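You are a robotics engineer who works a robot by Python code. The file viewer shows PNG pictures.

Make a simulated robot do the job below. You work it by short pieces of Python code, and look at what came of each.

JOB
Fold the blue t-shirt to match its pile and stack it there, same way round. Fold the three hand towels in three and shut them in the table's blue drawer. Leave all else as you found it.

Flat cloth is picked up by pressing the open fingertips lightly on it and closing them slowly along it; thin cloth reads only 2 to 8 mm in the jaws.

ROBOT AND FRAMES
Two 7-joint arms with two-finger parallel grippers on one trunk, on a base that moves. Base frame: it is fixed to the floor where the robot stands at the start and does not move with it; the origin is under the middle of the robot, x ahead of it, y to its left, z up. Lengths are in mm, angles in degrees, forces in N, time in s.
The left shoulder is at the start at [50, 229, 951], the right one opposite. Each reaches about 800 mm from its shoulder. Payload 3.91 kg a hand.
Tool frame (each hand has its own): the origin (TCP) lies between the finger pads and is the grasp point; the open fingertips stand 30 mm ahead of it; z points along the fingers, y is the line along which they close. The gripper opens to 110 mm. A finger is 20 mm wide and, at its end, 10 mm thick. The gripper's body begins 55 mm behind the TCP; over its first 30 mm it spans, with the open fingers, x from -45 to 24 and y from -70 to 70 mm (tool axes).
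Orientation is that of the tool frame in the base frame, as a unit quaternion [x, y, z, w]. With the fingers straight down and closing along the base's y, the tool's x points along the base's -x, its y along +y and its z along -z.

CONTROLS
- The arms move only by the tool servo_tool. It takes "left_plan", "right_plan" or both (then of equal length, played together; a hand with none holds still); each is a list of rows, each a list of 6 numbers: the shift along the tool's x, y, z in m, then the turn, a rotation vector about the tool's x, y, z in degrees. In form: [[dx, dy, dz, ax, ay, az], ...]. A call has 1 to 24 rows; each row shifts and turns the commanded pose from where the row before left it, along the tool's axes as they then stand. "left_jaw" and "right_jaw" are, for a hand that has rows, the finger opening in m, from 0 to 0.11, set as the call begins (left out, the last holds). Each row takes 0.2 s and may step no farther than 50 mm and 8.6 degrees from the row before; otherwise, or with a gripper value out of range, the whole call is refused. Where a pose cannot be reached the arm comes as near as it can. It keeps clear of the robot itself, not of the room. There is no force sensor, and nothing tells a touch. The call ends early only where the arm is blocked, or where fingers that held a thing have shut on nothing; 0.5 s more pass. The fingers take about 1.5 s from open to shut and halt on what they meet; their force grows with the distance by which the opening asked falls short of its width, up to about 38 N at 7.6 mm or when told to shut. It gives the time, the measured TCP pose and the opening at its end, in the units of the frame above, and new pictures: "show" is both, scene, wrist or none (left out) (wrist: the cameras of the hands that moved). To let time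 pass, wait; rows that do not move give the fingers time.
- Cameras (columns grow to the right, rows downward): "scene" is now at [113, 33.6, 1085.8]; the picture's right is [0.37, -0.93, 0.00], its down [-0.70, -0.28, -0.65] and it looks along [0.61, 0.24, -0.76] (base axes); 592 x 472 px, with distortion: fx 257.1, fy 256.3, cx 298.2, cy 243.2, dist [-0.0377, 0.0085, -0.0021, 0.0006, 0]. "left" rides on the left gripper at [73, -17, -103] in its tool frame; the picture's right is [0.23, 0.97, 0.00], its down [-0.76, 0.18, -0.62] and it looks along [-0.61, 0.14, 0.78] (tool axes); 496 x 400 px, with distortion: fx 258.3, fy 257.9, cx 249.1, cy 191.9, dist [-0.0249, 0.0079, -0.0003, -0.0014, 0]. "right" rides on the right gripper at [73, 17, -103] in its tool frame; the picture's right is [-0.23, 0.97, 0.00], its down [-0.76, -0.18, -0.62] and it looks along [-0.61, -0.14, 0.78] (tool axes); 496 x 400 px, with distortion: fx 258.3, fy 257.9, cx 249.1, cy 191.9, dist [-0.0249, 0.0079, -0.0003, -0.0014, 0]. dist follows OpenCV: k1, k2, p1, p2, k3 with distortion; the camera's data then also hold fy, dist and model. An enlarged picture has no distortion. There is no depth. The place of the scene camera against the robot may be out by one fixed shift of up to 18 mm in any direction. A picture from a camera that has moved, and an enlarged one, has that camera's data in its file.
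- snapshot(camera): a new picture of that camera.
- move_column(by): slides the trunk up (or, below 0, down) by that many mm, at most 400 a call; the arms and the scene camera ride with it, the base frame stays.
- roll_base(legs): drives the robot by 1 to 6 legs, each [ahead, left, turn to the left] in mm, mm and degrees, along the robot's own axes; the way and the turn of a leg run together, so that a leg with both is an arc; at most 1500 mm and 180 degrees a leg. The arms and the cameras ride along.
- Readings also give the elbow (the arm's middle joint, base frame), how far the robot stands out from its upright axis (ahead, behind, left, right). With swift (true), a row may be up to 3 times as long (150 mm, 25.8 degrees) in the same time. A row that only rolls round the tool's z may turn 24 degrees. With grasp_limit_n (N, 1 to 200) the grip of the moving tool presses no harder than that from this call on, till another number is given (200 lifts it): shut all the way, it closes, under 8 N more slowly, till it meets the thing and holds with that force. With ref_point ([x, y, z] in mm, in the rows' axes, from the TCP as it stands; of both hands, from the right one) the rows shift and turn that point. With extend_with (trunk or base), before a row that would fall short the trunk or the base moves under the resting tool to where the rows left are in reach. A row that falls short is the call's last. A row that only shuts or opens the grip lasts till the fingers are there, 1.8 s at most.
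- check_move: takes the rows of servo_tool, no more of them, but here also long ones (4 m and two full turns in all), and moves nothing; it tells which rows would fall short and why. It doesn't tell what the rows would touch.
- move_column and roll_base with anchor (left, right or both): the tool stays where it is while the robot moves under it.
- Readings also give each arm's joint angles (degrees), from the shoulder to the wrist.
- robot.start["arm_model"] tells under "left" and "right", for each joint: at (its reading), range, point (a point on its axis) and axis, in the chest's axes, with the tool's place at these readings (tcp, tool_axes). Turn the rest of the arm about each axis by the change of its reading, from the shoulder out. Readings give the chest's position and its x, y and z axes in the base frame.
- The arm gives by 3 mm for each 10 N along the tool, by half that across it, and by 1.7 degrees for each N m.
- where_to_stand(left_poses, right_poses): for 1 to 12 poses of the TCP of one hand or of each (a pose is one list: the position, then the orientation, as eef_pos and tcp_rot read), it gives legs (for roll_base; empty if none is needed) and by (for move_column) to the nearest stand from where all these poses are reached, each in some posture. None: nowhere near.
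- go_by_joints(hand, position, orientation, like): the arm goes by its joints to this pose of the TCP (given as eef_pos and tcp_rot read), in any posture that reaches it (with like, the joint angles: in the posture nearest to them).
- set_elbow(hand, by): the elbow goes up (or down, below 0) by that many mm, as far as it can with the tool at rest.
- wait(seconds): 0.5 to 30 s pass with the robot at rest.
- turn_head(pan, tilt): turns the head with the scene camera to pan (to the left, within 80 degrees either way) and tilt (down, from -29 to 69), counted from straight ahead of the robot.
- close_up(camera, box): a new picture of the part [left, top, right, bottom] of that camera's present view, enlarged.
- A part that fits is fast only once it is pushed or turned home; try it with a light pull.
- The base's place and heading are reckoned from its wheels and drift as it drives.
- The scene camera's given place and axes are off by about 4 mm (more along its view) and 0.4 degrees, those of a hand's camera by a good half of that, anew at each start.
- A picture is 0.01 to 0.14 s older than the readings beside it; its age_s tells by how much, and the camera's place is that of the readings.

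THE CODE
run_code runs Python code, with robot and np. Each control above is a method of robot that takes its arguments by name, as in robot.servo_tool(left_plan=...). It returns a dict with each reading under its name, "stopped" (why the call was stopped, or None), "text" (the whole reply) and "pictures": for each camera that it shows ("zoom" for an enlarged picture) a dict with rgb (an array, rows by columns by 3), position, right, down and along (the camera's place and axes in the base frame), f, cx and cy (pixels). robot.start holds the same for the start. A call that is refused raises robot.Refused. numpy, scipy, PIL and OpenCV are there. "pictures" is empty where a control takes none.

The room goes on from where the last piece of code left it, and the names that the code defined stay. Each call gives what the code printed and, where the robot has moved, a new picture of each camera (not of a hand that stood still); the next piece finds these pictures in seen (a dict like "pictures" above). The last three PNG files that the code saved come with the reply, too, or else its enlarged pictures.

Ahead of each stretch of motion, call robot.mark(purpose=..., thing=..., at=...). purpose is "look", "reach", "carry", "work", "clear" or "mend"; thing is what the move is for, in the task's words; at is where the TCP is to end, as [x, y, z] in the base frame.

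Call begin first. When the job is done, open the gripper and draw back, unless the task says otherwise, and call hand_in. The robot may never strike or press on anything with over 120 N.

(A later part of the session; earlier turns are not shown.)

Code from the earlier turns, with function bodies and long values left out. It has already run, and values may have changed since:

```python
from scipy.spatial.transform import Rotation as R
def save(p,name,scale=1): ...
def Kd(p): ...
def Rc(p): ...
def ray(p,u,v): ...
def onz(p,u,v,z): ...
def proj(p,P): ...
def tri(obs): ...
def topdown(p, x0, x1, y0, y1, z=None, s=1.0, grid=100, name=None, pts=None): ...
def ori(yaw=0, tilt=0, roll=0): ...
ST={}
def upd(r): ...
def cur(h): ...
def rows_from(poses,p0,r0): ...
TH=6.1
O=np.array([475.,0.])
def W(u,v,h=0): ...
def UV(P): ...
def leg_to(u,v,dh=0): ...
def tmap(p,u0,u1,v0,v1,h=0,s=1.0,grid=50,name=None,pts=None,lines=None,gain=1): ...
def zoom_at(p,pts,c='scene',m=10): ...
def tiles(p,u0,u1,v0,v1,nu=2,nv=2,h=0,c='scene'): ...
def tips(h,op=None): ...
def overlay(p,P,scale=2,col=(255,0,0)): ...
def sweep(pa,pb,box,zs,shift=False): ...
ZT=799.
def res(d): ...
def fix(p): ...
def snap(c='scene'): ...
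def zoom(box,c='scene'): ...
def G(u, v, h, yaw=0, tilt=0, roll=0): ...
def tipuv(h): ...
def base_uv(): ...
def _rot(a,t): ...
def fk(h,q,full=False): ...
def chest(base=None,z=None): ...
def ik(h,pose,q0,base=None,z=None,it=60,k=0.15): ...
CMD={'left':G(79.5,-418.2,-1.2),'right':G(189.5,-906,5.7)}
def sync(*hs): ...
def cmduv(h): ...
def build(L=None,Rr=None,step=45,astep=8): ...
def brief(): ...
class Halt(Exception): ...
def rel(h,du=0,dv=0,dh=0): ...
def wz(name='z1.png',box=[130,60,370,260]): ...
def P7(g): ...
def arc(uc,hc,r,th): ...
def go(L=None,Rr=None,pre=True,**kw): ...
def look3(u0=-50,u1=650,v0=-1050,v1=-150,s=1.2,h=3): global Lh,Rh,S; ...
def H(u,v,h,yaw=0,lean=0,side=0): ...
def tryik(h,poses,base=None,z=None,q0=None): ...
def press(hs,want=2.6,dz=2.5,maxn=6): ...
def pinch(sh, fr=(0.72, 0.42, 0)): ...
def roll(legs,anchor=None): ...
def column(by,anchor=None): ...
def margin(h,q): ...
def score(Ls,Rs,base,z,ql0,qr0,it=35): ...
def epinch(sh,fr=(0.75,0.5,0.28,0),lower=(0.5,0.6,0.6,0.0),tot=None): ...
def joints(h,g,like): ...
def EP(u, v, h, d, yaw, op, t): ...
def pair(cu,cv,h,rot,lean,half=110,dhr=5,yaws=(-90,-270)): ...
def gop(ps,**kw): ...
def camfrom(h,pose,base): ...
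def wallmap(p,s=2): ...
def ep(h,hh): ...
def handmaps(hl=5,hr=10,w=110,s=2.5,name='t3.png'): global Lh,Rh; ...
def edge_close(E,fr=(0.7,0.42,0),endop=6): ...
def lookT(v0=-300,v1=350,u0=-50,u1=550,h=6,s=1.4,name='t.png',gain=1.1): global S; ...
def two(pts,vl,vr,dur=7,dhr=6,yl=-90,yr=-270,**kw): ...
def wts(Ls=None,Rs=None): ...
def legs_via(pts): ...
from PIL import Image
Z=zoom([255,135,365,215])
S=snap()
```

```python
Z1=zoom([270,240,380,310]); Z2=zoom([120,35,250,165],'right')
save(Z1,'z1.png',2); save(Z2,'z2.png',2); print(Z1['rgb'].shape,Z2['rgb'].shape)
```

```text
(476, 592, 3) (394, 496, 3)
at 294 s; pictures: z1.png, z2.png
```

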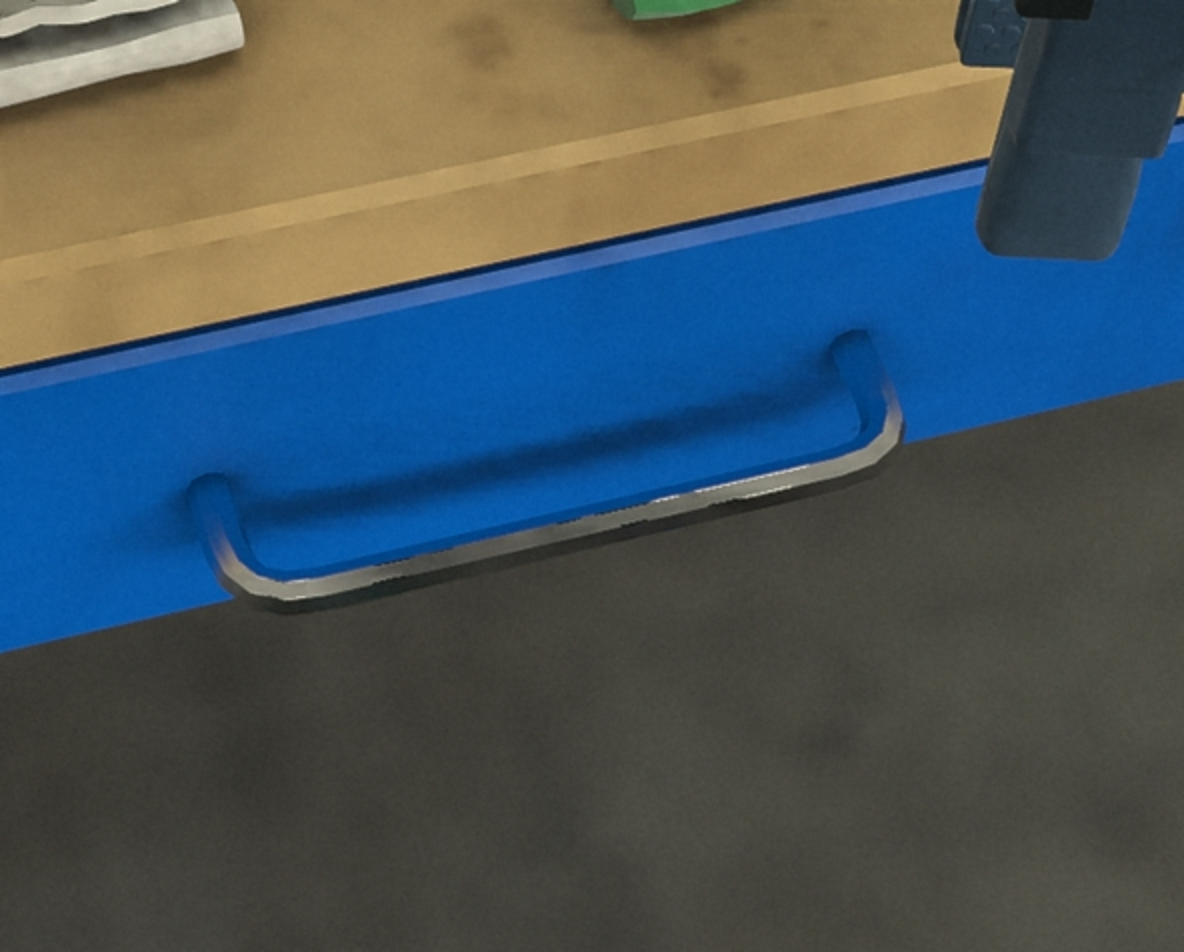

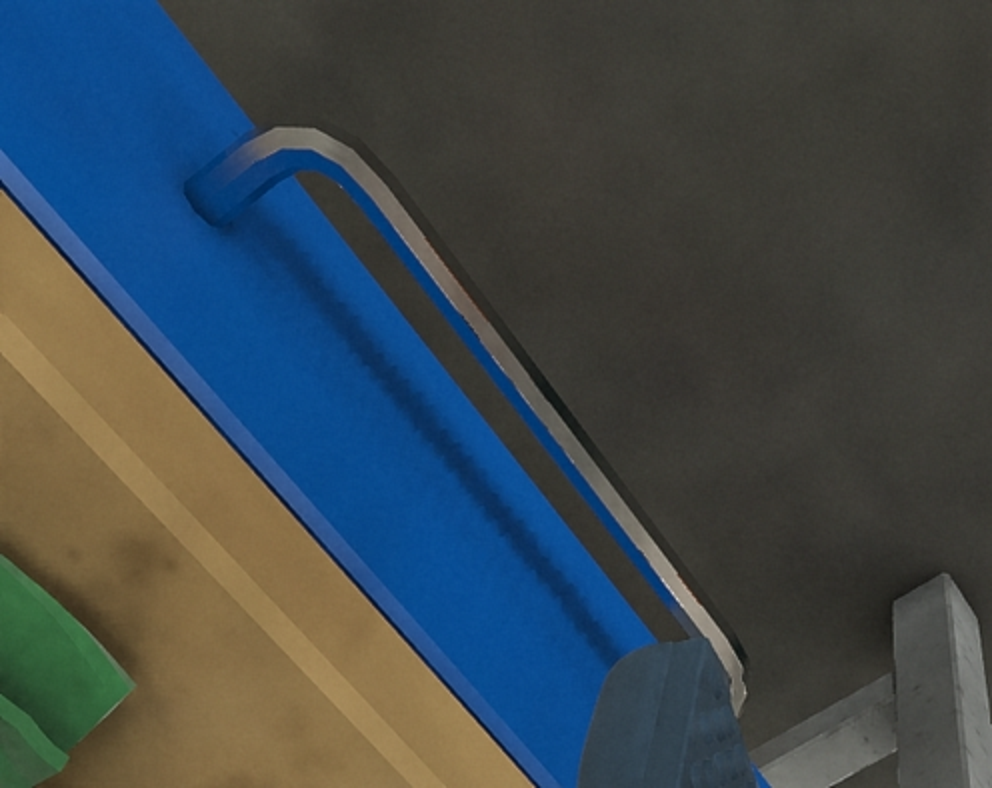

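```python
for n,a,b in [('post R',(850,345),(203,205)),('bend R',(880,440),(305,150)),('bend L',(255,585),(733,690))]:
    X,e=tri([(Z1,a[0]/2,a[1]/2),(Z2,b[0]/2,b[1]/2)]); print(n,UV(X),e)
# table edge
for p,pts in ((Z1,[(0,258),(950,63)]),(Z2,[(0,312),(447,786)])):
    print([UV(onz(p,x/2,y/2,ZT)) for x,y in pts])
def onu(p,x,y,u):
    o,r=ray(p,x,y); a=UV(o); b=UV(o+r); d=b-a; return a+d*(u-a[0])/d[0]
for u in (25,30,35):
    print(u,'posts',onu(Z1,850/2,345/2,u),onu(Z1,207/2,490/2,u),onu(Z2,203/2,205/2,u),'top',onu(Z1,0,392/2,u),onu(Z2,0,152/2,u),'bottom',onu(Z1,0,653/2,u),onu(Z2,160/2,0,u))
for h in (-95,-100,-105):
    print(h,'bar',UV(onz(Z1,350/2,580/2,ZT+h)),UV(onz(Z1,800/2,475/2,ZT+h)),UV(onz(Z2,400/2,225/2,ZT+h)),UV(onz(Z2,680/2,595/2,ZT+h)))
```

```text
post R [  22.2   85.7 -104.3] [3.9, 3.9]
bend R [  -7.5   90.3 -105.7] [4.2, 4.2]
bend L [ -9.  262.2 -97.5] [3.1, 3.1]
[array([ 31.7, 309. ,   0. ]), array([24.9, 72.7,  0. ])]
[array([25.4, 82.4,  0. ]), array([ 27.5, 208.4,   0. ])]
25 posts [  25.    80.1 -115.8] [  25.   264.3 -108.4] [  25.    87.1 -101.6] top [ 25.  314.2 -42.8] [ 25.   59.4 -42.7] bottom [  25.   324.6 -164.1] [  25.    44.6 -164.5]
30 posts [  30.    76.5 -123.9] [  30.   263.1 -116.4] [  30.    86.7 -112.5] top [ 30.  313.7 -50. ] [ 30.   58.3 -51.9] bottom [  30.   324.3 -172.8] [  30.    43.1 -177. ]
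35 posts [  35.   73. -132.] [  35.   262.  -124.4] [  35.    86.3 -123.4] top [ 35.  313.2 -57.1] [ 35.   57.2 -61.2] bottom [  35.   323.9 -181.5] [  35.    41.6 -189.5]
-95 bar [-19.1 238.7 -95. ] [-22.2 118.2 -95. ] [-14.6 116.4 -95. ] [-12.2 230.3 -95. ]
-100 bar [ -16.3  237.8 -100. ] [ -19.4  116.2 -100. ] [ -12.8  116.6 -100. ] [ -10.3  231.9 -100. ]
-105 bar [ -13.5  236.8 -105. ] [ -16.6  114.3 -105. ] [ -10.9  116.8 -105. ] [  -8.4  233.5 -105. ]
at 294 s; pictures: none, as the robot has not moved
```

```python
def HB(u,v,h,L,back=0,yaw=-270):
    # bar point 15 mm behind the fingertips
    s,c=np.sin(np.radians(L)),np.cos(np.radians(L))
    return H(u+(15-back)*s,v,h-(15-back)*c,yaw,L)
path=[H(-95,170,20,-275,35),HB(-12,175,-102,60,55),HB(-12,175,-102,60)]+[HB(-12-d,175+d*0.015,-102,60) for d in (80,160,240,270)]
tryik('right',path)
go(Rr=path,check=True)
```

```text
right [-95. 170.  20.] [ 52.  59. -93. 134.  15. -74.   2.] err 0.0 0.0 elb [ 188.5 -484.2 -110.6]
right [-46.6 175.  -82. ] [ 21.  46. -81. 105. -38. -59.  13.] err 0.0 0.0 elb [ 135.6 -439.2 -212.2]
right [   1.   175.  -109.5] [ 19.  39. -72.  93. -38. -50.  10.] err 0.0 0.0 elb [ 138.8 -411.  -235.6]
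right [ -79.   176.2 -109.5] [  6.  43. -68. 102. -47. -54.  11.] err 0.0 0.0 elb [  81.6 -426.9 -237.4]
right [-159.   177.4 -109.5] [ -6.  45. -67. 108. -58. -59.  14.] err 0.0 0.0 elb [  31.6 -437.2 -229.9]
right [-239.   178.6 -109.5] [-16.  47. -70. 110. -70. -65.  20.] err 0.0 0.0 elb [  -5.9 -443.3 -217.9]
right [-269.   179.1 -109.5] [-19.  47. -72. 110. -74. -68.  23.] err 0.0 0.0 elb [ -17.2 -444.2 -213.7]
18 rows; right hand would fall short: row 15, 16, 17, 18 (row 15: the arm would meet the robot's body; short by 9.0 mm and 0.0 degrees; no clear posture reaches the last pose from here; it does with the base 71.0 mm ahead and 71.0 to the left; with extend_with the robot looks for a place from which the rows are in reach)
at 294 s; pictures: scene
```

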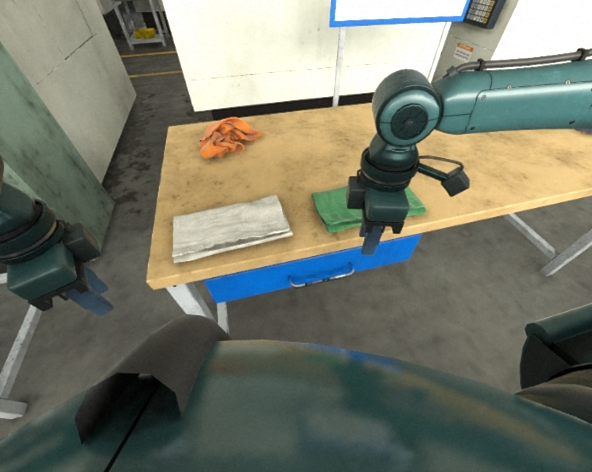

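```python
for v,L in ((175,50),(150,50),(150,60),(130,60),(130,50),(175,45)):
    path=[H(-95,v,20,-275,35),HB(-12,v,-102,L,55),HB(-12,v,-102,L)]+[HB(-12-d,v+d*0.015,-102,L) for d in (45,90,135,180,225,265)]
    print(v,L); go(Rr=path,check=True)
```

```text
175 50
21 rows; right hand would fall short: row 18, 19, 20, 21 (row 18: the arm would meet the robot's body; short by 8.0 mm and 0.0 degrees; no clear posture reaches the last pose from here; it does with the base 71.0 mm ahead and 71.0 to the left; with extend_with the robot looks for a place from which the rows are in reach)
150 50
21 rows; right hand would fall short: row 18, 19, 20, 21 (row 18: the arm would meet the robot's body; short by 7.0 mm and 0.0 degrees; the last pose is in reach with the trunk moved by -100.0 mm; with extend_with the robot looks for a place from which the rows are in reach)
150 60
22 rows; right hand would fall short: row 19, 20, 21, 22 (row 19: the arm would meet the robot's body; short by 11.0 mm and 0.0 degrees; the last pose is in reach with the trunk moved by -150.0 mm; with extend_with the robot looks for a place from which the rows are in reach)
130 60
22 rows; right hand would fall short: row 20, 21, 22 (row 20: the arm would meet the robot's body; short by 8.0 mm and 0.0 degrees; the last pose is in reach with the trunk moved by -100.0 mm; with extend_with the robot looks for a place from which the rows are in reach)
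130 50
21 rows; right hand would fall short: row 20, 21 (row 20: the arm would meet the robot's body; short by 10.0 mm and 0.0 degrees; the last pose is in reach with the trunk moved by -50.0 mm; with extend_with the robot looks for a place from which the rows are in reach)
175 45
21 rows; right hand would fall short: row 18, 19, 20, 21 (row 18: the arm would meet the robot's body; short by 6.0 mm and 0.0 degrees; no clear posture reaches the last pose from here; it does with the base 71.0 mm ahead and 71.0 to the left; with extend_with the robot looks for a place from which the rows are in reach)
at 294 s; pictures: scene
```

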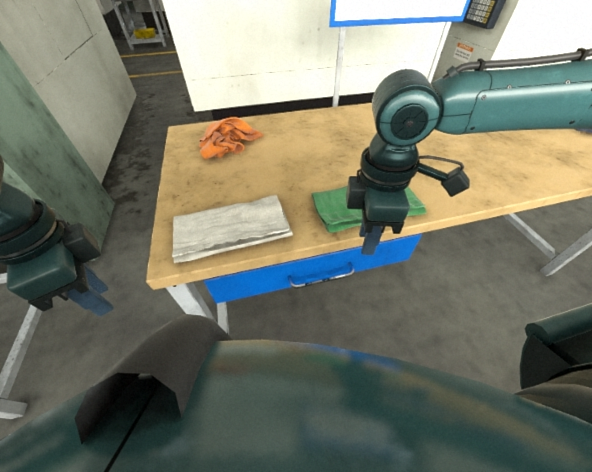

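```python
robot.mark(purpose='reach',thing="the blue drawer's handle",at=[float(x) for x in HB(-12,172,-102,60)[0]])
go(Rr=[H(-100,168,30,-276,33),HB(-12,172,-102,60,50,yaw=-270)],rj=38)
Rh=snap('right'); Z2=zoom([100,0,400,240],'right'); S=snap(); Z1=zoom([270,230,400,330])
save(Z1,'z1.png',2); save(Z2,'z2.png',2)
```

```text
left tip [-121.5  572.4  169.9] cmd [-121.2  572.4  170.1] dang 0.3 open 28.0 q [92, 58, -90, 129, 92, -91, 2]
right tip [-41.6 171.7 -84.9] cmd [-42.3 172.  -84.5] dang 0.2 open 38.4 q [54, 41, -124, 104, -29, -72, 36]
t 297.0 base [-473.   376.2] -1.4 chest z 1179.1 stopped None
at 297 s; pictures: scene, right, z1.png, z2.png
```

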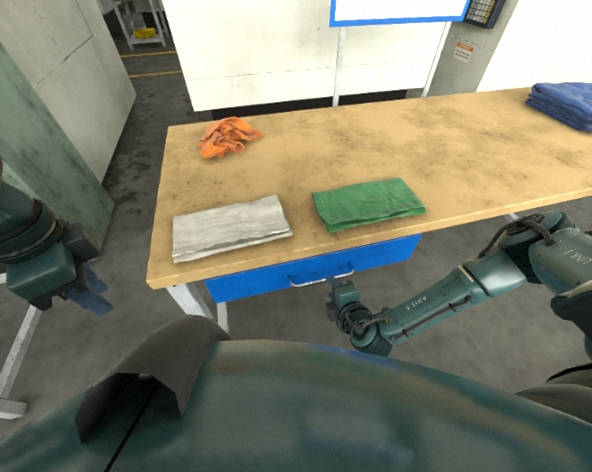

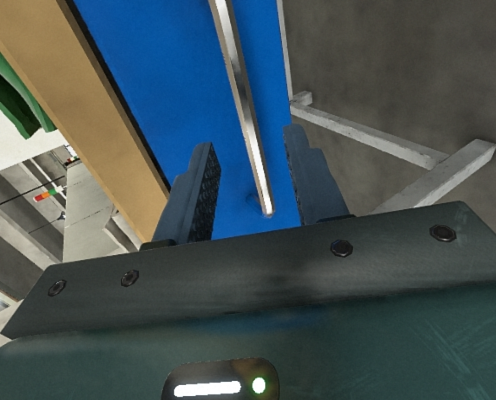

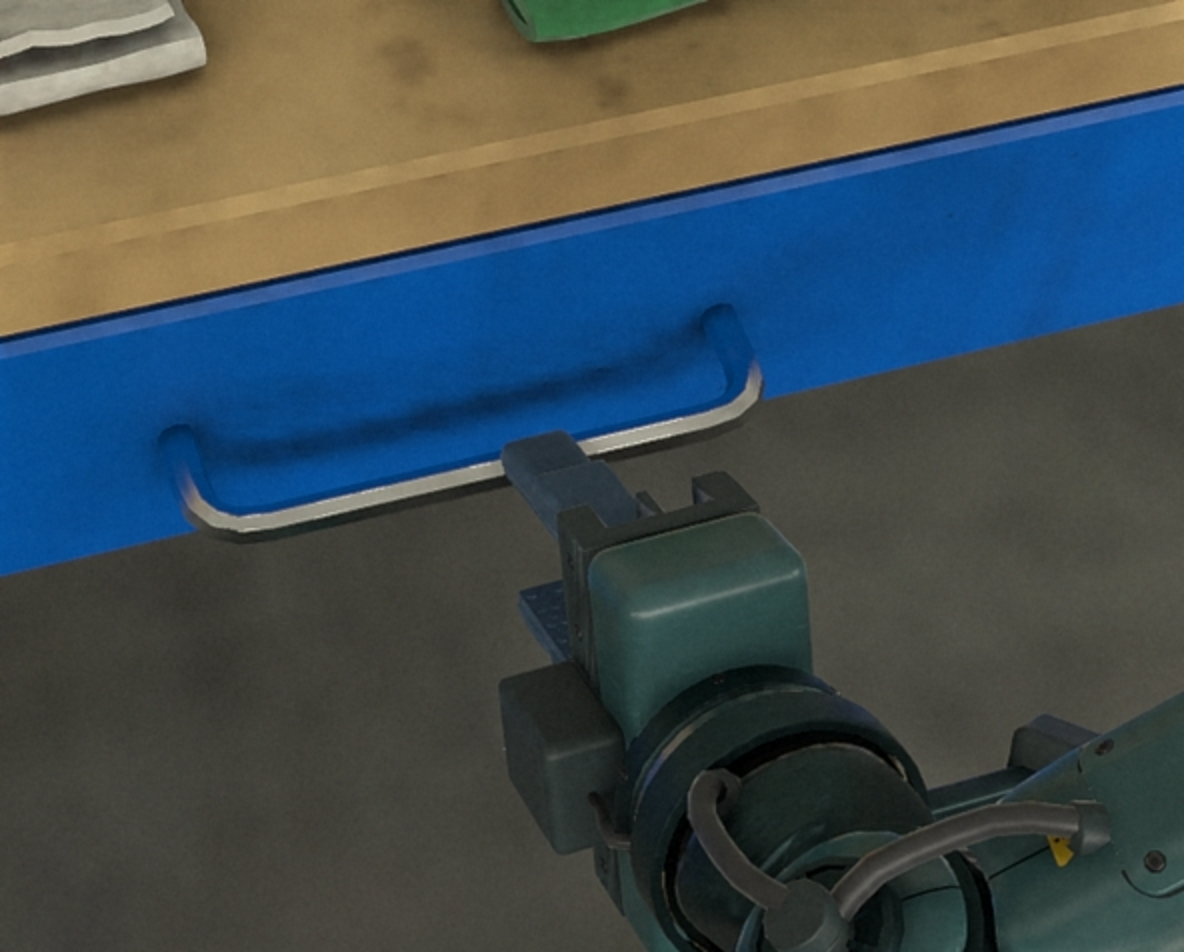

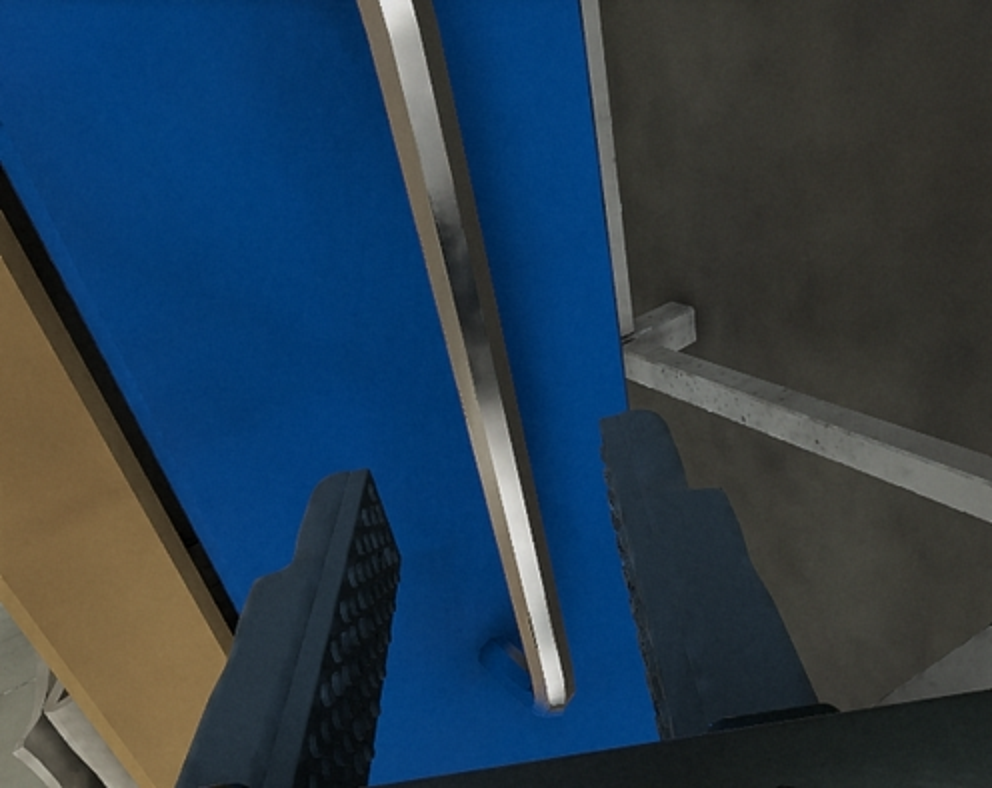

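```python
for u in (-14,-11,-8):
    print(u,onu(Z2,398/2,0,u),onu(Z2,474/2,330/2,u),onu(Z2,540/2,630/2,u))
for u in (20,24,28): print(u,'post',onu(Z2,503/2,660/2,u))
```

```text
-14 [ -14.   100.2 -103.3] [ -14.   153.4 -102.6] [ -14.   230.2 -100.6]
-11 [ -11.   100.3 -104.7] [ -11.   154.5 -103.9] [ -11.   232.7 -101.9]
-8 [  -8.   100.3 -106.1] [  -8.   155.6 -105.3] [  -8.   235.3 -103.2]
20 post [  20.   262.8 -101. ]
24 post [  24.   266.4 -102.5]
28 post [  28.   269.9 -103.9]
at 297 s; pictures: none, as the robot has not moved
```

```python
go(Rr=[HB(-10.5,172,-103.5,60)],step=30,quiet=True)
go(Rr=[CMD['right']],rj=0,pre=False)
robot.mark(purpose='work',thing="the blue drawer",at=[float(x) for x in HB(-270,177,-103.5,60)[0]])
go(Rr=[HB(-10.5-d,172+d*0.02,-103.5,60) for d in (10,30,130)],step=[10,20,28])
```

```text
left tip [-121.4  572.3  170. ] cmd [-121.2  572.4  170.1] dang 0.0 open 28.0 q [92, 58, -90, 129, 92, -91, 2]
right tip [   3.7  171.1 -110.3] cmd [   2.5  172.  -111. ] dang 0.4 open 11.8 q [54, 36, -122, 92, -27, -64, 39]
t 298.6 base [-473.   376.2] -1.4 chest z 1179.8 stopped None
left tip [-120.9  572.4  169.7] cmd [-121.2  572.4  170.1] dang 0.3 open 28.0 q [92, 58, -90, 129, 92, -90, 2]
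right tip [-121.   173.3 -111.2] cmd [-127.5  174.6 -111. ] dang 0.8 open 11.8 q [42, 42, -123, 105, -39, -80, 38]
t 300.7 base [-473.   376.2] -1.4 chest z 1180.3 stopped None
at 301 s; pictures: scene, right
```

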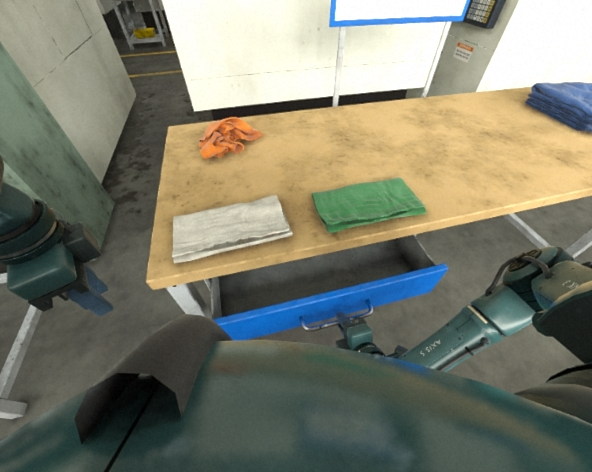

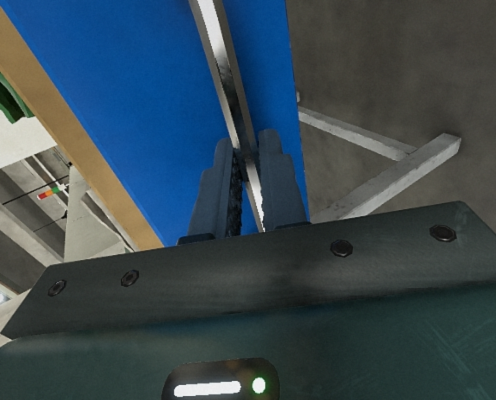

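```python
r=upd(robot.roll_base(legs=[[-130,0,0]])); print(r['stopped']); sync(); brief()
S=snap(); Z1=zoom([170,180,450,350]); save(Z1,'z1.png',2)
```

```text
None
left tip [-251.9  574.8  170. ] cmd [-251.9  574.8  170. ] dang 0.0 open 28.0 q [92, 58, -90, 129, 92, -90, 2]
right tip [-256.6  175.3 -111.4] cmd [-256.6  175.3 -111.4] dang 0.0 open 11.8 q [42, 42, -124, 106, -39, -80, 38]
t 302.1 base [-603.1  379.7] -1.4 chest z 1180.1 stopped None
at 302 s; pictures: scene, right, left, z1.png
```

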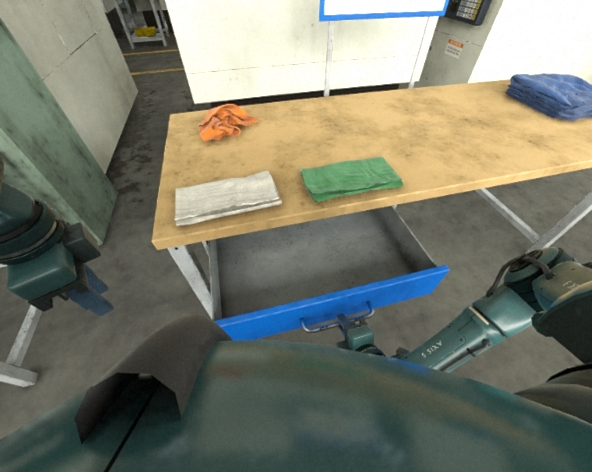

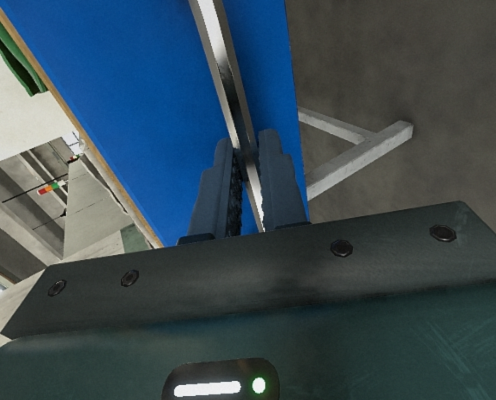

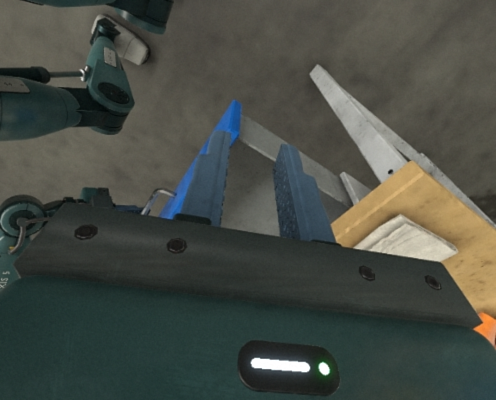

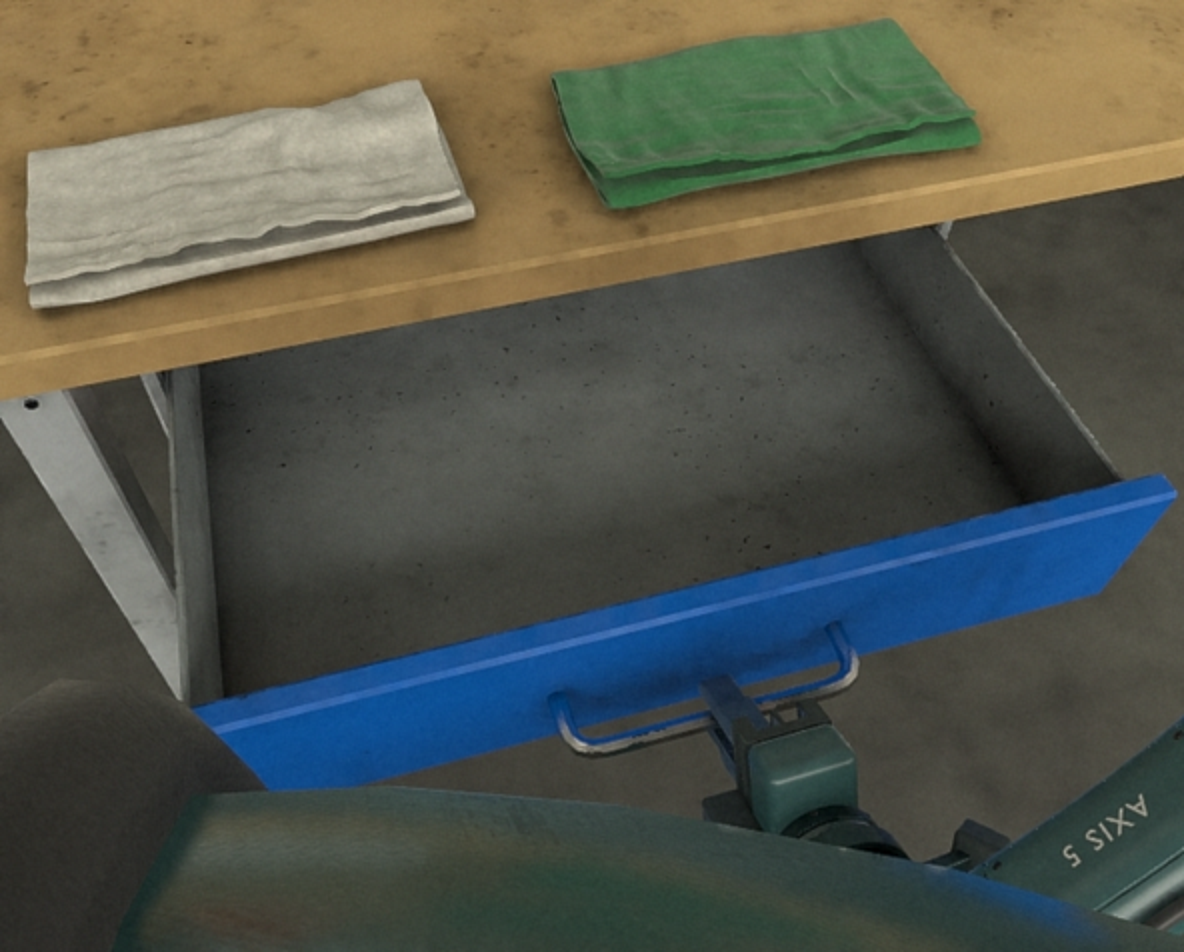

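```python
ZD=Z1; SD=S; LD=snap('left')
t=tipuv('right'); s,c=np.sin(np.radians(60)),0.5
robot.mark(purpose='clear',thing="the blue drawer's handle",at=[float(x) for x in H(-270,140,175,-290)[0]])
path=[H(t[0]-32*s,t[1],t[2]+32*c,-270,60),H(t[0]-42,t[1]-15,t[2]+100,-272,42),H(-290,145,70,-278,20),H(-270,130,185,-290,0)]
go(Rr=path,check=True)
tryik('right',path)
print(legs_via([(30,990,-91.2),(560,850,-91.2)]))
```

```text
10 rows; right hand would fall short: row 6, 7, 8, 9, 10 (row 6: joint 4 at its end (1 is at the shoulder); short by 21.0 mm and 5.0 degrees; another posture of the arm reaches the last pose; with extend_with the robot looks for a place from which the rows are in reach)
right [-284.3  175.3  -95.4] [  9.  50. -86. 111. -52. -68.  20.] err 0.0 0.0 elb [  86.  -454.2 -211. ]
right [-298.6  160.3  -11.4] [  9.  63. -71. 138. -17. -72.  -3.] err 0.0 0.0 elb [  81.7 -495.7 -156.1]
right [-290.  145.   70.] [ 38.  68. -64. 143.  41. -85. -10.] err 15.1 2.4 elb [ 137.2 -510.3  -99. ]
right [-270.  130.  185.] [ 88.  66. -82. 131.  93. -95.  -6.] err 0.0 0.0 elb [ 194.8 -503.9   -2.5]
[[-4.252654872208495, 976.1977242509221, -89.80000000000001], [128.86981314829916, 532.8157010253381, 0.0]]
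at 302 s; pictures: scene
```

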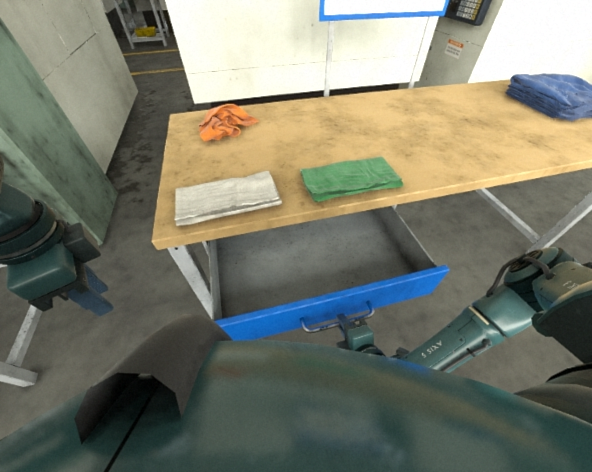

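```python
path=[H(t[0]-32*s,t[1],t[2]+32*c,-270,60),H(-286,160,-20,-272,36),H(-240,145,60,-278,12),H(-235,135,180,-290,0)]
go(Rr=path,check=True)
go(Rr=[CMD['right']],rj=36,quiet=True,pre=False)
go(Rr=path)
```

```text
12 rows; every row is in reach
left tip [-252.8  574.8  170. ] cmd [-251.9  574.8  170. ] dang 0.3 open 28.0 q [91, 58, -90, 129, 92, -90, 2]
right tip [-235.3  135.7  179.3] cmd [-235.  135.  180.] dang 0.4 open 35.7 q [100, 61, -98, 123, 95, -88, -10]
t 306.5 base [-603.5  379.8] -1.4 chest z 1180.8 stopped None
at 307 s; pictures: scene, right
```

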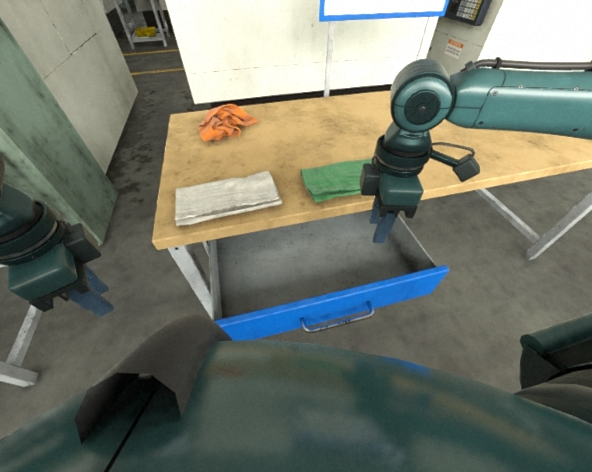

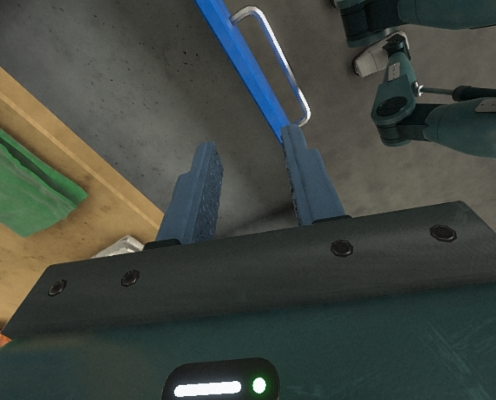

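```python
RD=snap('right'); SD2=snap()
robot.mark(purpose='reach',thing='the orange hand towel',at=[float(x) for x in W(610,330,60)])
r=roll(legs_via([(30,990,-91.2),(560,850,-91.2)]))
brief()
r=upd(robot.turn_head(pan=0,tilt=50))
S=snap(); save(S,'s.png',2)
```

```text
left tip [816.3 578.1 170.2] cmd [816.3 578.1 170.2] dang 0.0 open 28.0 q [91, 58, -90, 129, 92, -90, 2]
right tip [378.6 537.2 179.5] cmd [378.6 537.2 179.5] dang 0.0 open 35.7 q [100, 61, -98, 123, 95, -88, -10]
t 320.2 base [601.  917.8] -88.3 chest z 1181.1 stopped None
at 321 s; pictures: scene, right, left, s.png
```

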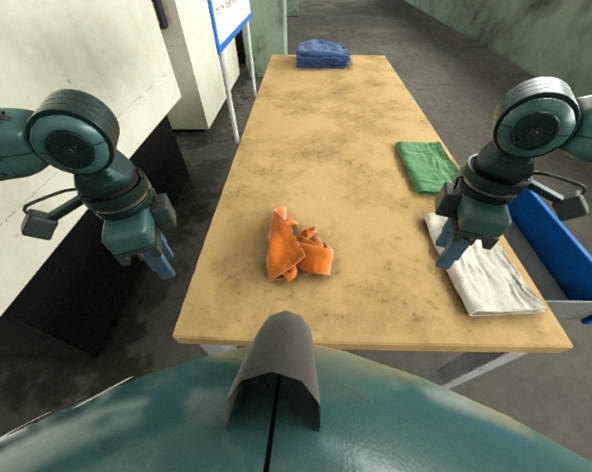

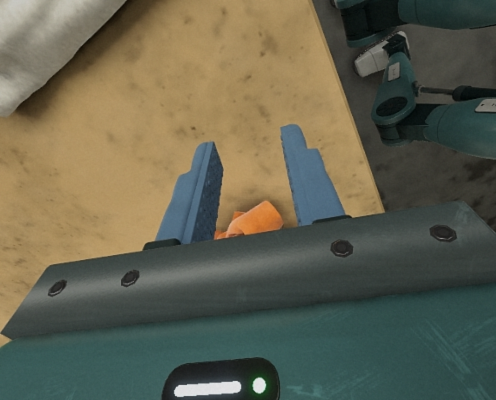

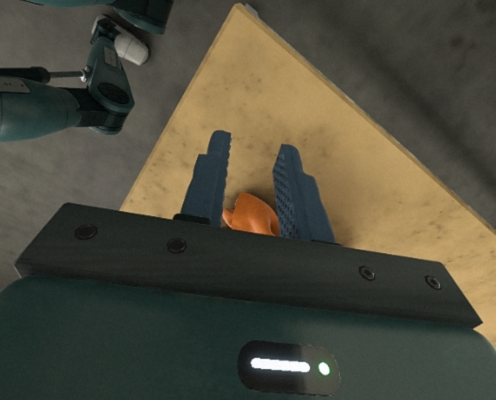

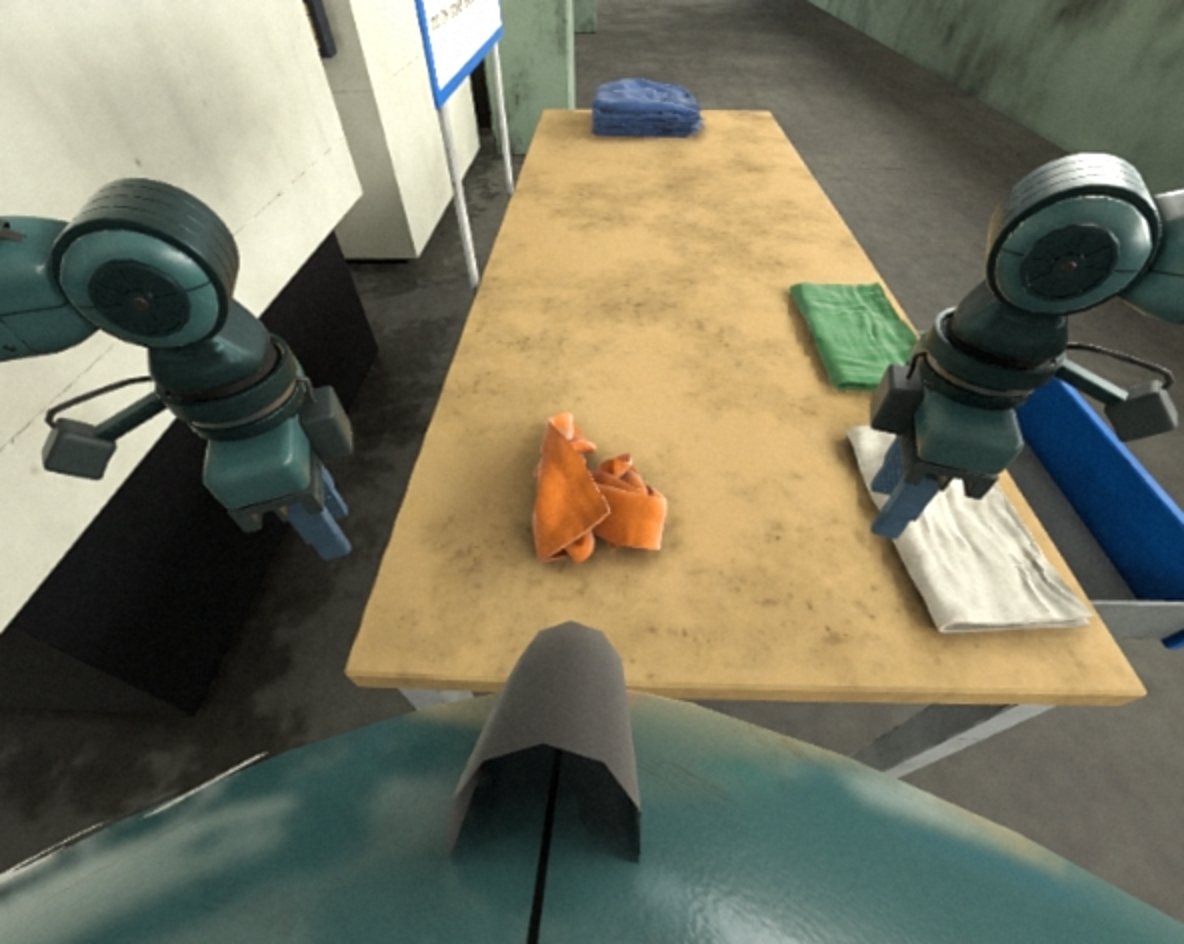

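```python
for n,(x,y) in {'far-left corner':(347,668),'near-left corner':(1143,688),'far right end':(544,111),'near right end':(771,112),'white a':(938,630),'white b':(1088,622)}.items():
    print(n,UV(onz(S,x/2,y/2,ZT)))
Zo=zoom([250,195,350,295]); save(Zo,'z1.png',2)
ZL=zoom([190,160,310,260],'left'); ZR=zoom([190,160,310,260],'right'); save(np.hstack([ZL['rgb'],ZR['rgb']]),'z2.png',1.2)
```

```text
far-left corner [861.3 622.7   0. ]
near-left corner [ 68.7 622.2   0. ]
far right end [  856.1 -1319.7     0. ]
near right end [   68.3 -1342.7     0. ]
white a [252.  563.5   0. ]
white b [ 83.6 551.6   0. ]
at 321 s; pictures: z1.png, z2.png
```

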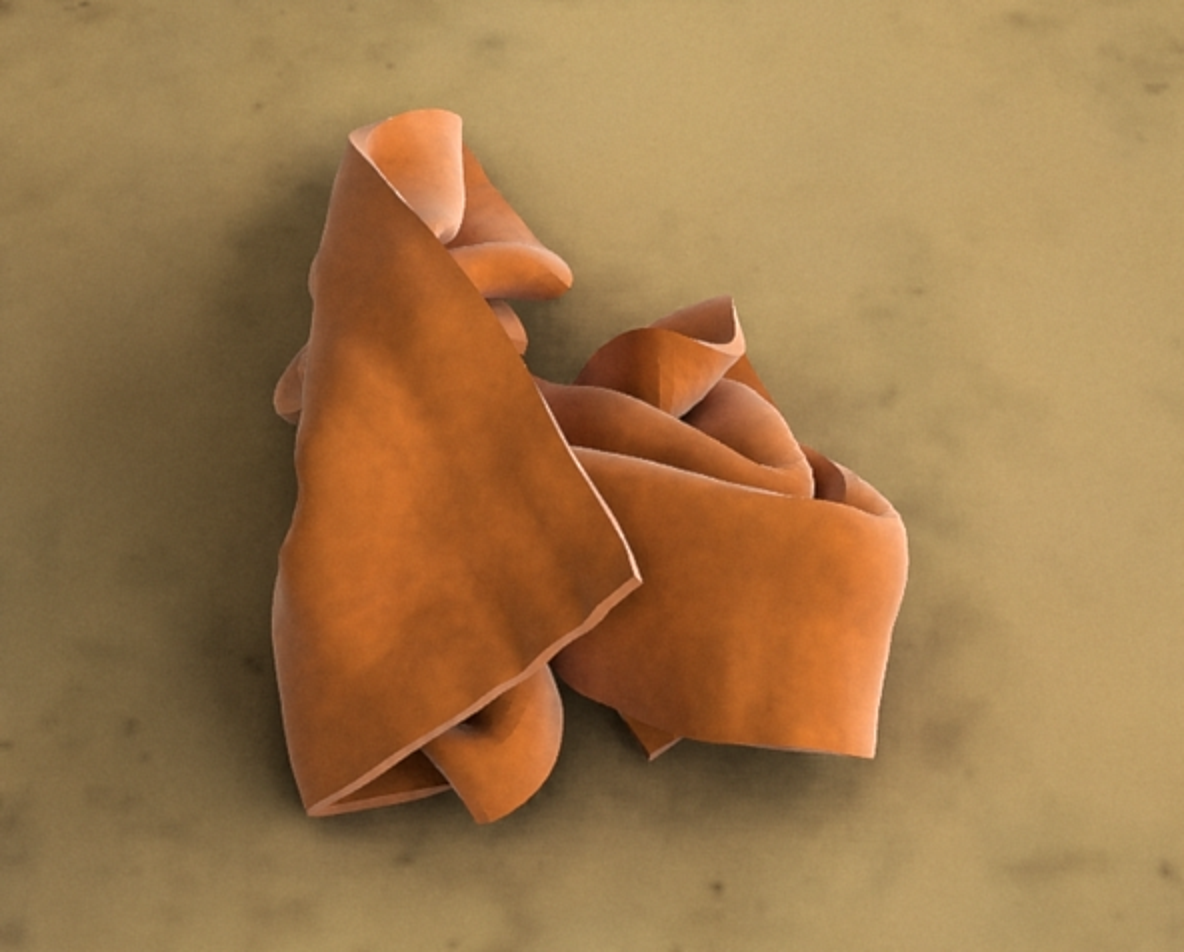

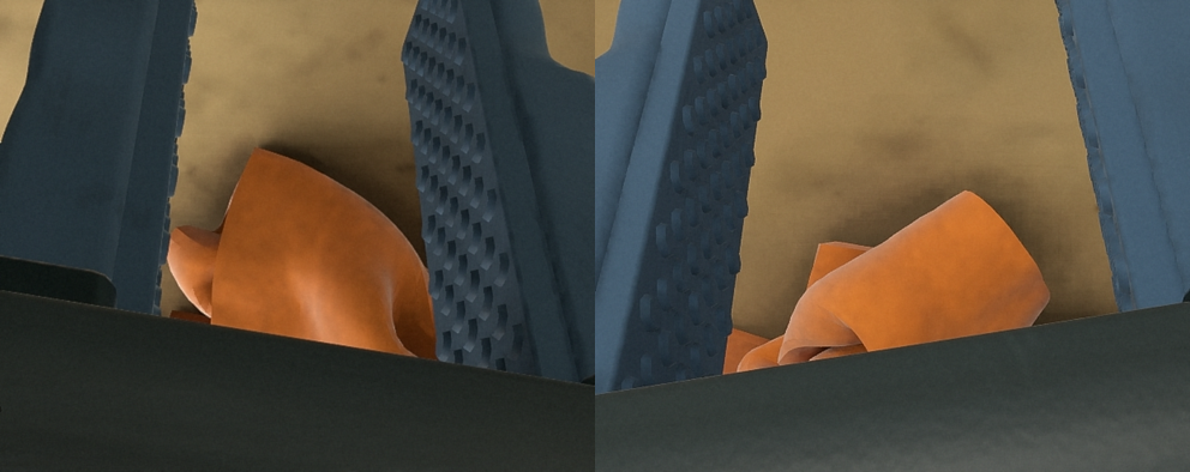

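```python
SB=S
save(SD2['rgb'][90:270,130:330],'z2.png',5)
for n,(x,y) in {'C1':(640,578),'fold a':(310,815),'arch':(350,135),'b':(460,115),'c':(465,145),'d':(572,280),'e':(875,757),'f':(650,760)}.items():
    print(n,[UV(onz(Zo,x/2,y/2,ZT+h)).round()[:2].tolist() for h in (0,20,40,60,80,100)])
save(Z,'z1.png',2)
```

```text
C1 [[601.0, 416.0], [601.0, 431.0], [601.0, 446.0], [601.0, 462.0], [601.0, 477.0], [602.0, 492.0]]
fold a [[679.0, 491.0], [676.0, 503.0], [674.0, 515.0], [671.0, 527.0], [668.0, 540.0], [665.0, 552.0]]
arch [[692.0, 249.0], [688.0, 271.0], [685.0, 293.0], [682.0, 314.0], [678.0, 336.0], [675.0, 358.0]]
b [[659.0, 239.0], [657.0, 261.0], [655.0, 283.0], [652.0, 305.0], [650.0, 328.0], [648.0, 350.0]]
c [[656.0, 252.0], [654.0, 274.0], [652.0, 296.0], [650.0, 317.0], [648.0, 339.0], [646.0, 361.0]]
d [[622.0, 309.0], [621.0, 328.0], [621.0, 347.0], [620.0, 367.0], [619.0, 386.0], [619.0, 406.0]]
e [[542.0, 469.0], [544.0, 483.0], [547.0, 496.0], [549.0, 509.0], [552.0, 522.0], [554.0, 535.0]]
f [[597.0, 472.0], [598.0, 485.0], [598.0, 498.0], [598.0, 511.0], [599.0, 524.0], [599.0, 537.0]]
at 321 s; pictures: z2.png, z1.png
```

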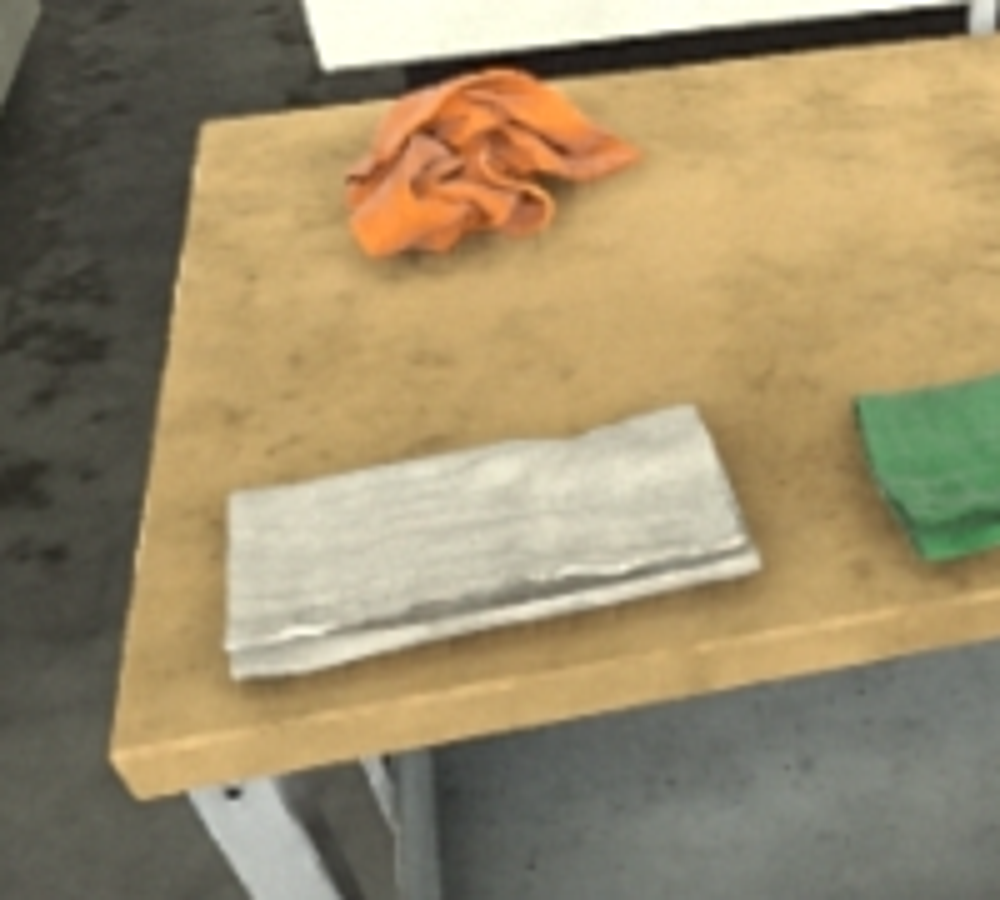

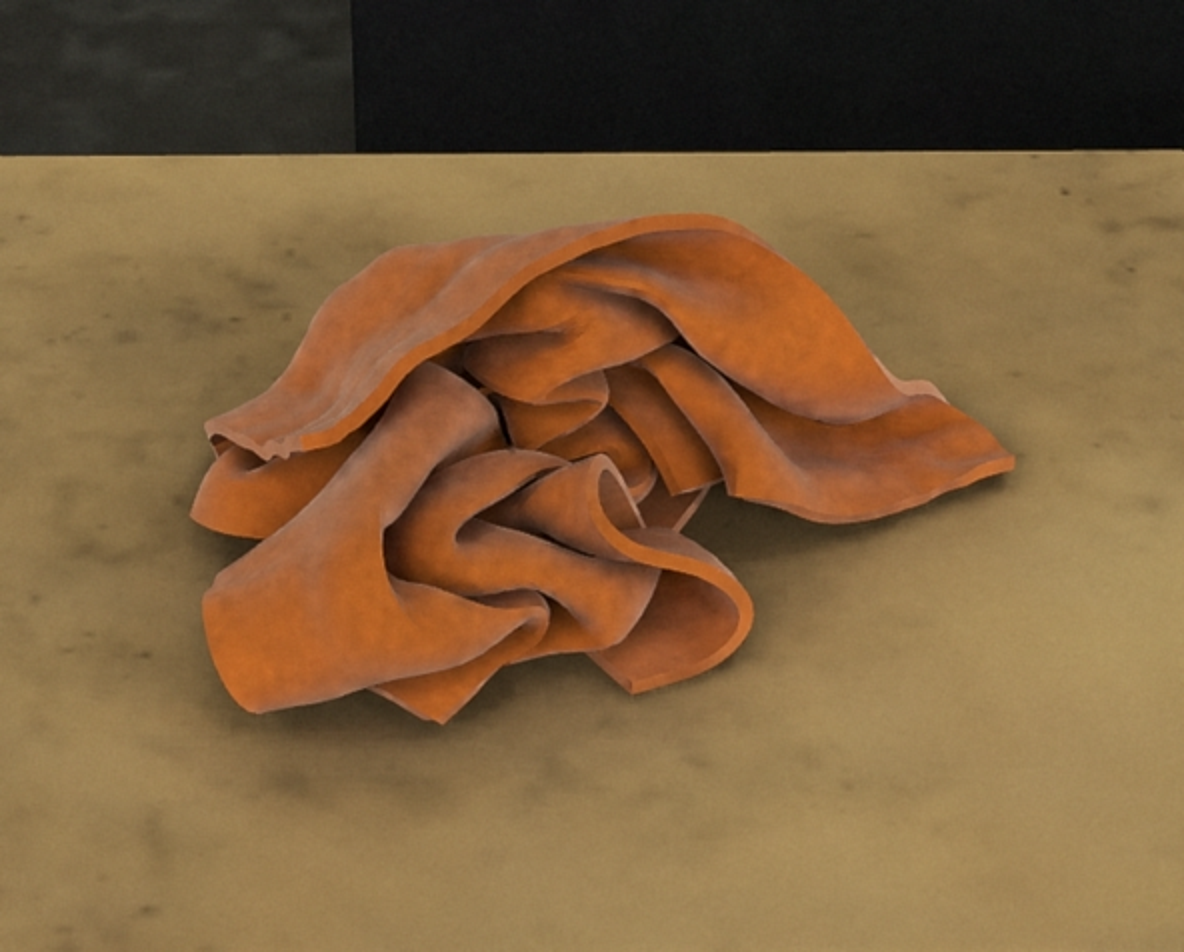

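```python
a1=UV(onz(SD2,152.6,241,ZT)); a2=UV(onz(SD2,170.6,114.6,ZT)); print(a1,a2)
print('far edge in Z',UV(onz(Z,0,155/2,ZT)),UV(onz(Z,591,150/2,ZT)))
def moved(p,du,dv,rot,about):
    # camera p re-expressed: rotate by rot about 'about' (table coords), then shift
    q=dict(p); Rz=R.from_euler('z',rot,degrees=True); c=W(about[0],about[1],0)
    q['position']=Rz.apply(np.array(p['position'])-c)+W(about[0]+du,about[1]+dv,0)
    for k in('right','down','along'): q[k]=Rz.apply(p[k])
    return q
ang=-np.degrees(np.arctan2(a2[1]-a1[1],a2[0]-a1[0])); print(ang)
Zn=moved(Z,68.7-a1[0],622.2-a1[1],ang,a1)
for n,a,b in [('C1',(640,578),(283,447)),('fold a',(310,815),(207,428)),('e',(875,757),(250,712)),('arch',(350,135),(690,218)),('b',(460,115),(930,385)),('b2',(460,115),(1012,462)),('c',(465,145),(1012,462)),('d',(572,280),(820,520)),('loop',(735,297),(750,610))]:
    X,e=tri([(Zo,a[0]/2,a[1]/2),(Zn,b[0]/2,b[1]/2)]); print(n,UV(X),e)
```

```text
[ 32.6 597.4   0. ] [817.5 574.6   0. ]
far edge in Z [831.8 540.8   0. ] [822.5 121.7   0. ]
1.667921449380387
C1 [599.6 471.5  67.3] [3.8, 3.8]
fold a [676.4 502.5  18.6] [0.5, 0.5]
e [543.9 482.6  18.6] [0.9, 0.9]
arch [673.4 357.9  93.8] [4.9, 4.9]
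b [654.2 289.7  46.8] [0.8, 0.8]
b2 [656.7 260.8  19.6] [0.1, 0.1]
c [656.6 263.2  15.5] [4.3, 4.3]
d [622.6 323.7  20.2] [3.5, 3.5]
loop [575.9 344.2  29.1] [1.9, 1.9]
at 321 s; pictures: none, as the robot has not moved
```

```python
TH1,O1=TH,np.array(O,float).copy()
O2=W(600,657.2)[:2]; TH2=TH-90
TH,O=TH2,O2
print(base_uv(), UV(onz(SB,347/2,668/2,ZT)),UV(onz(SB,1143/2,688/2,ZT)))
robot.mark(purpose='reach',thing='the orange hand towel',at=[float(x) for x in W(205,20,62)])
r=roll([leg_to(-205,0,0)]); brief()
S=snap(); Zo2=zoom_at(S,[(140,-80,0),(140,120,0),(430,120,60),(430,-80,60)],m=4); save(Zo2,'z1.png',2)
Lh=snap('left'); Rh=snap('right')
```

```text
(array([-260.8,    0.7]), 1.7000000000000028) [ 34.5 261.3   0. ] [  35.  -531.3    0. ]
ROLL STOPPED time: 323.9
left_eef_pos: [1224.4, 651.0, 999.0]
left_tcp_rot: [0.969, 0.245, -0.002, -0.002]
left_opening: 28.0
left_joint angles: [91.4, 58.0, -89.8, 128.9, 91.7, -90.4, 1.7]
left_elbow: [1484.0, 802.9, 1185.9]
right_eef_pos: [793.2, 565.7, 1008.2]
right_tcp_rot: [0.093, 0.996, 0.001, 0.002]
right_opening: 35.7
right_joint angles: [99.9, 60.9, -98.0, 123.1, 94.6, -87.8, -10.0]
right_elbow: [519.0, 690.0, 1207.1]
trunk travel left (down, up): [-401.0, 102.0]
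robot x, y, heading: [981.1, 966.4, -82.5]
stands out: [440.0, 300.0, 540.0, 550.0]
chest position: [976.7, 968.6, 1180.9]
chest axes: [[0.1323, -0.9912, 0.0], [0.9912, 0.1323, 0.0], [0.0, 0.0, 1.0]]
head pan, tilt: [0.1, 50.0]
stopped in leg 1: the robot was blocked (the scanner: something stands in the base's way); the commanded pose is now the measured one
left tip [ 89.4 214.2 170. ] cmd [ 89.4 214.2 170. ] dang 0.0 open 28.0 q [91, 58, -90, 129, 92, -90, 2]
right tip [ 128.5 -223.4  179.2] cmd [ 128.5 -223.4  179.2] dang 0.0 open 35.7 q [100, 61, -98, 123, 95, -88, -10]
t 323.9 base [-249.9    5.9] 1.4 chest z 1180.9 stopped stopped in leg 1: the robot was blocked (the scanner: something stands in the base's way); the commanded pose is now the measured one
at 324 s; pictures: scene, right, left, z1.png
```

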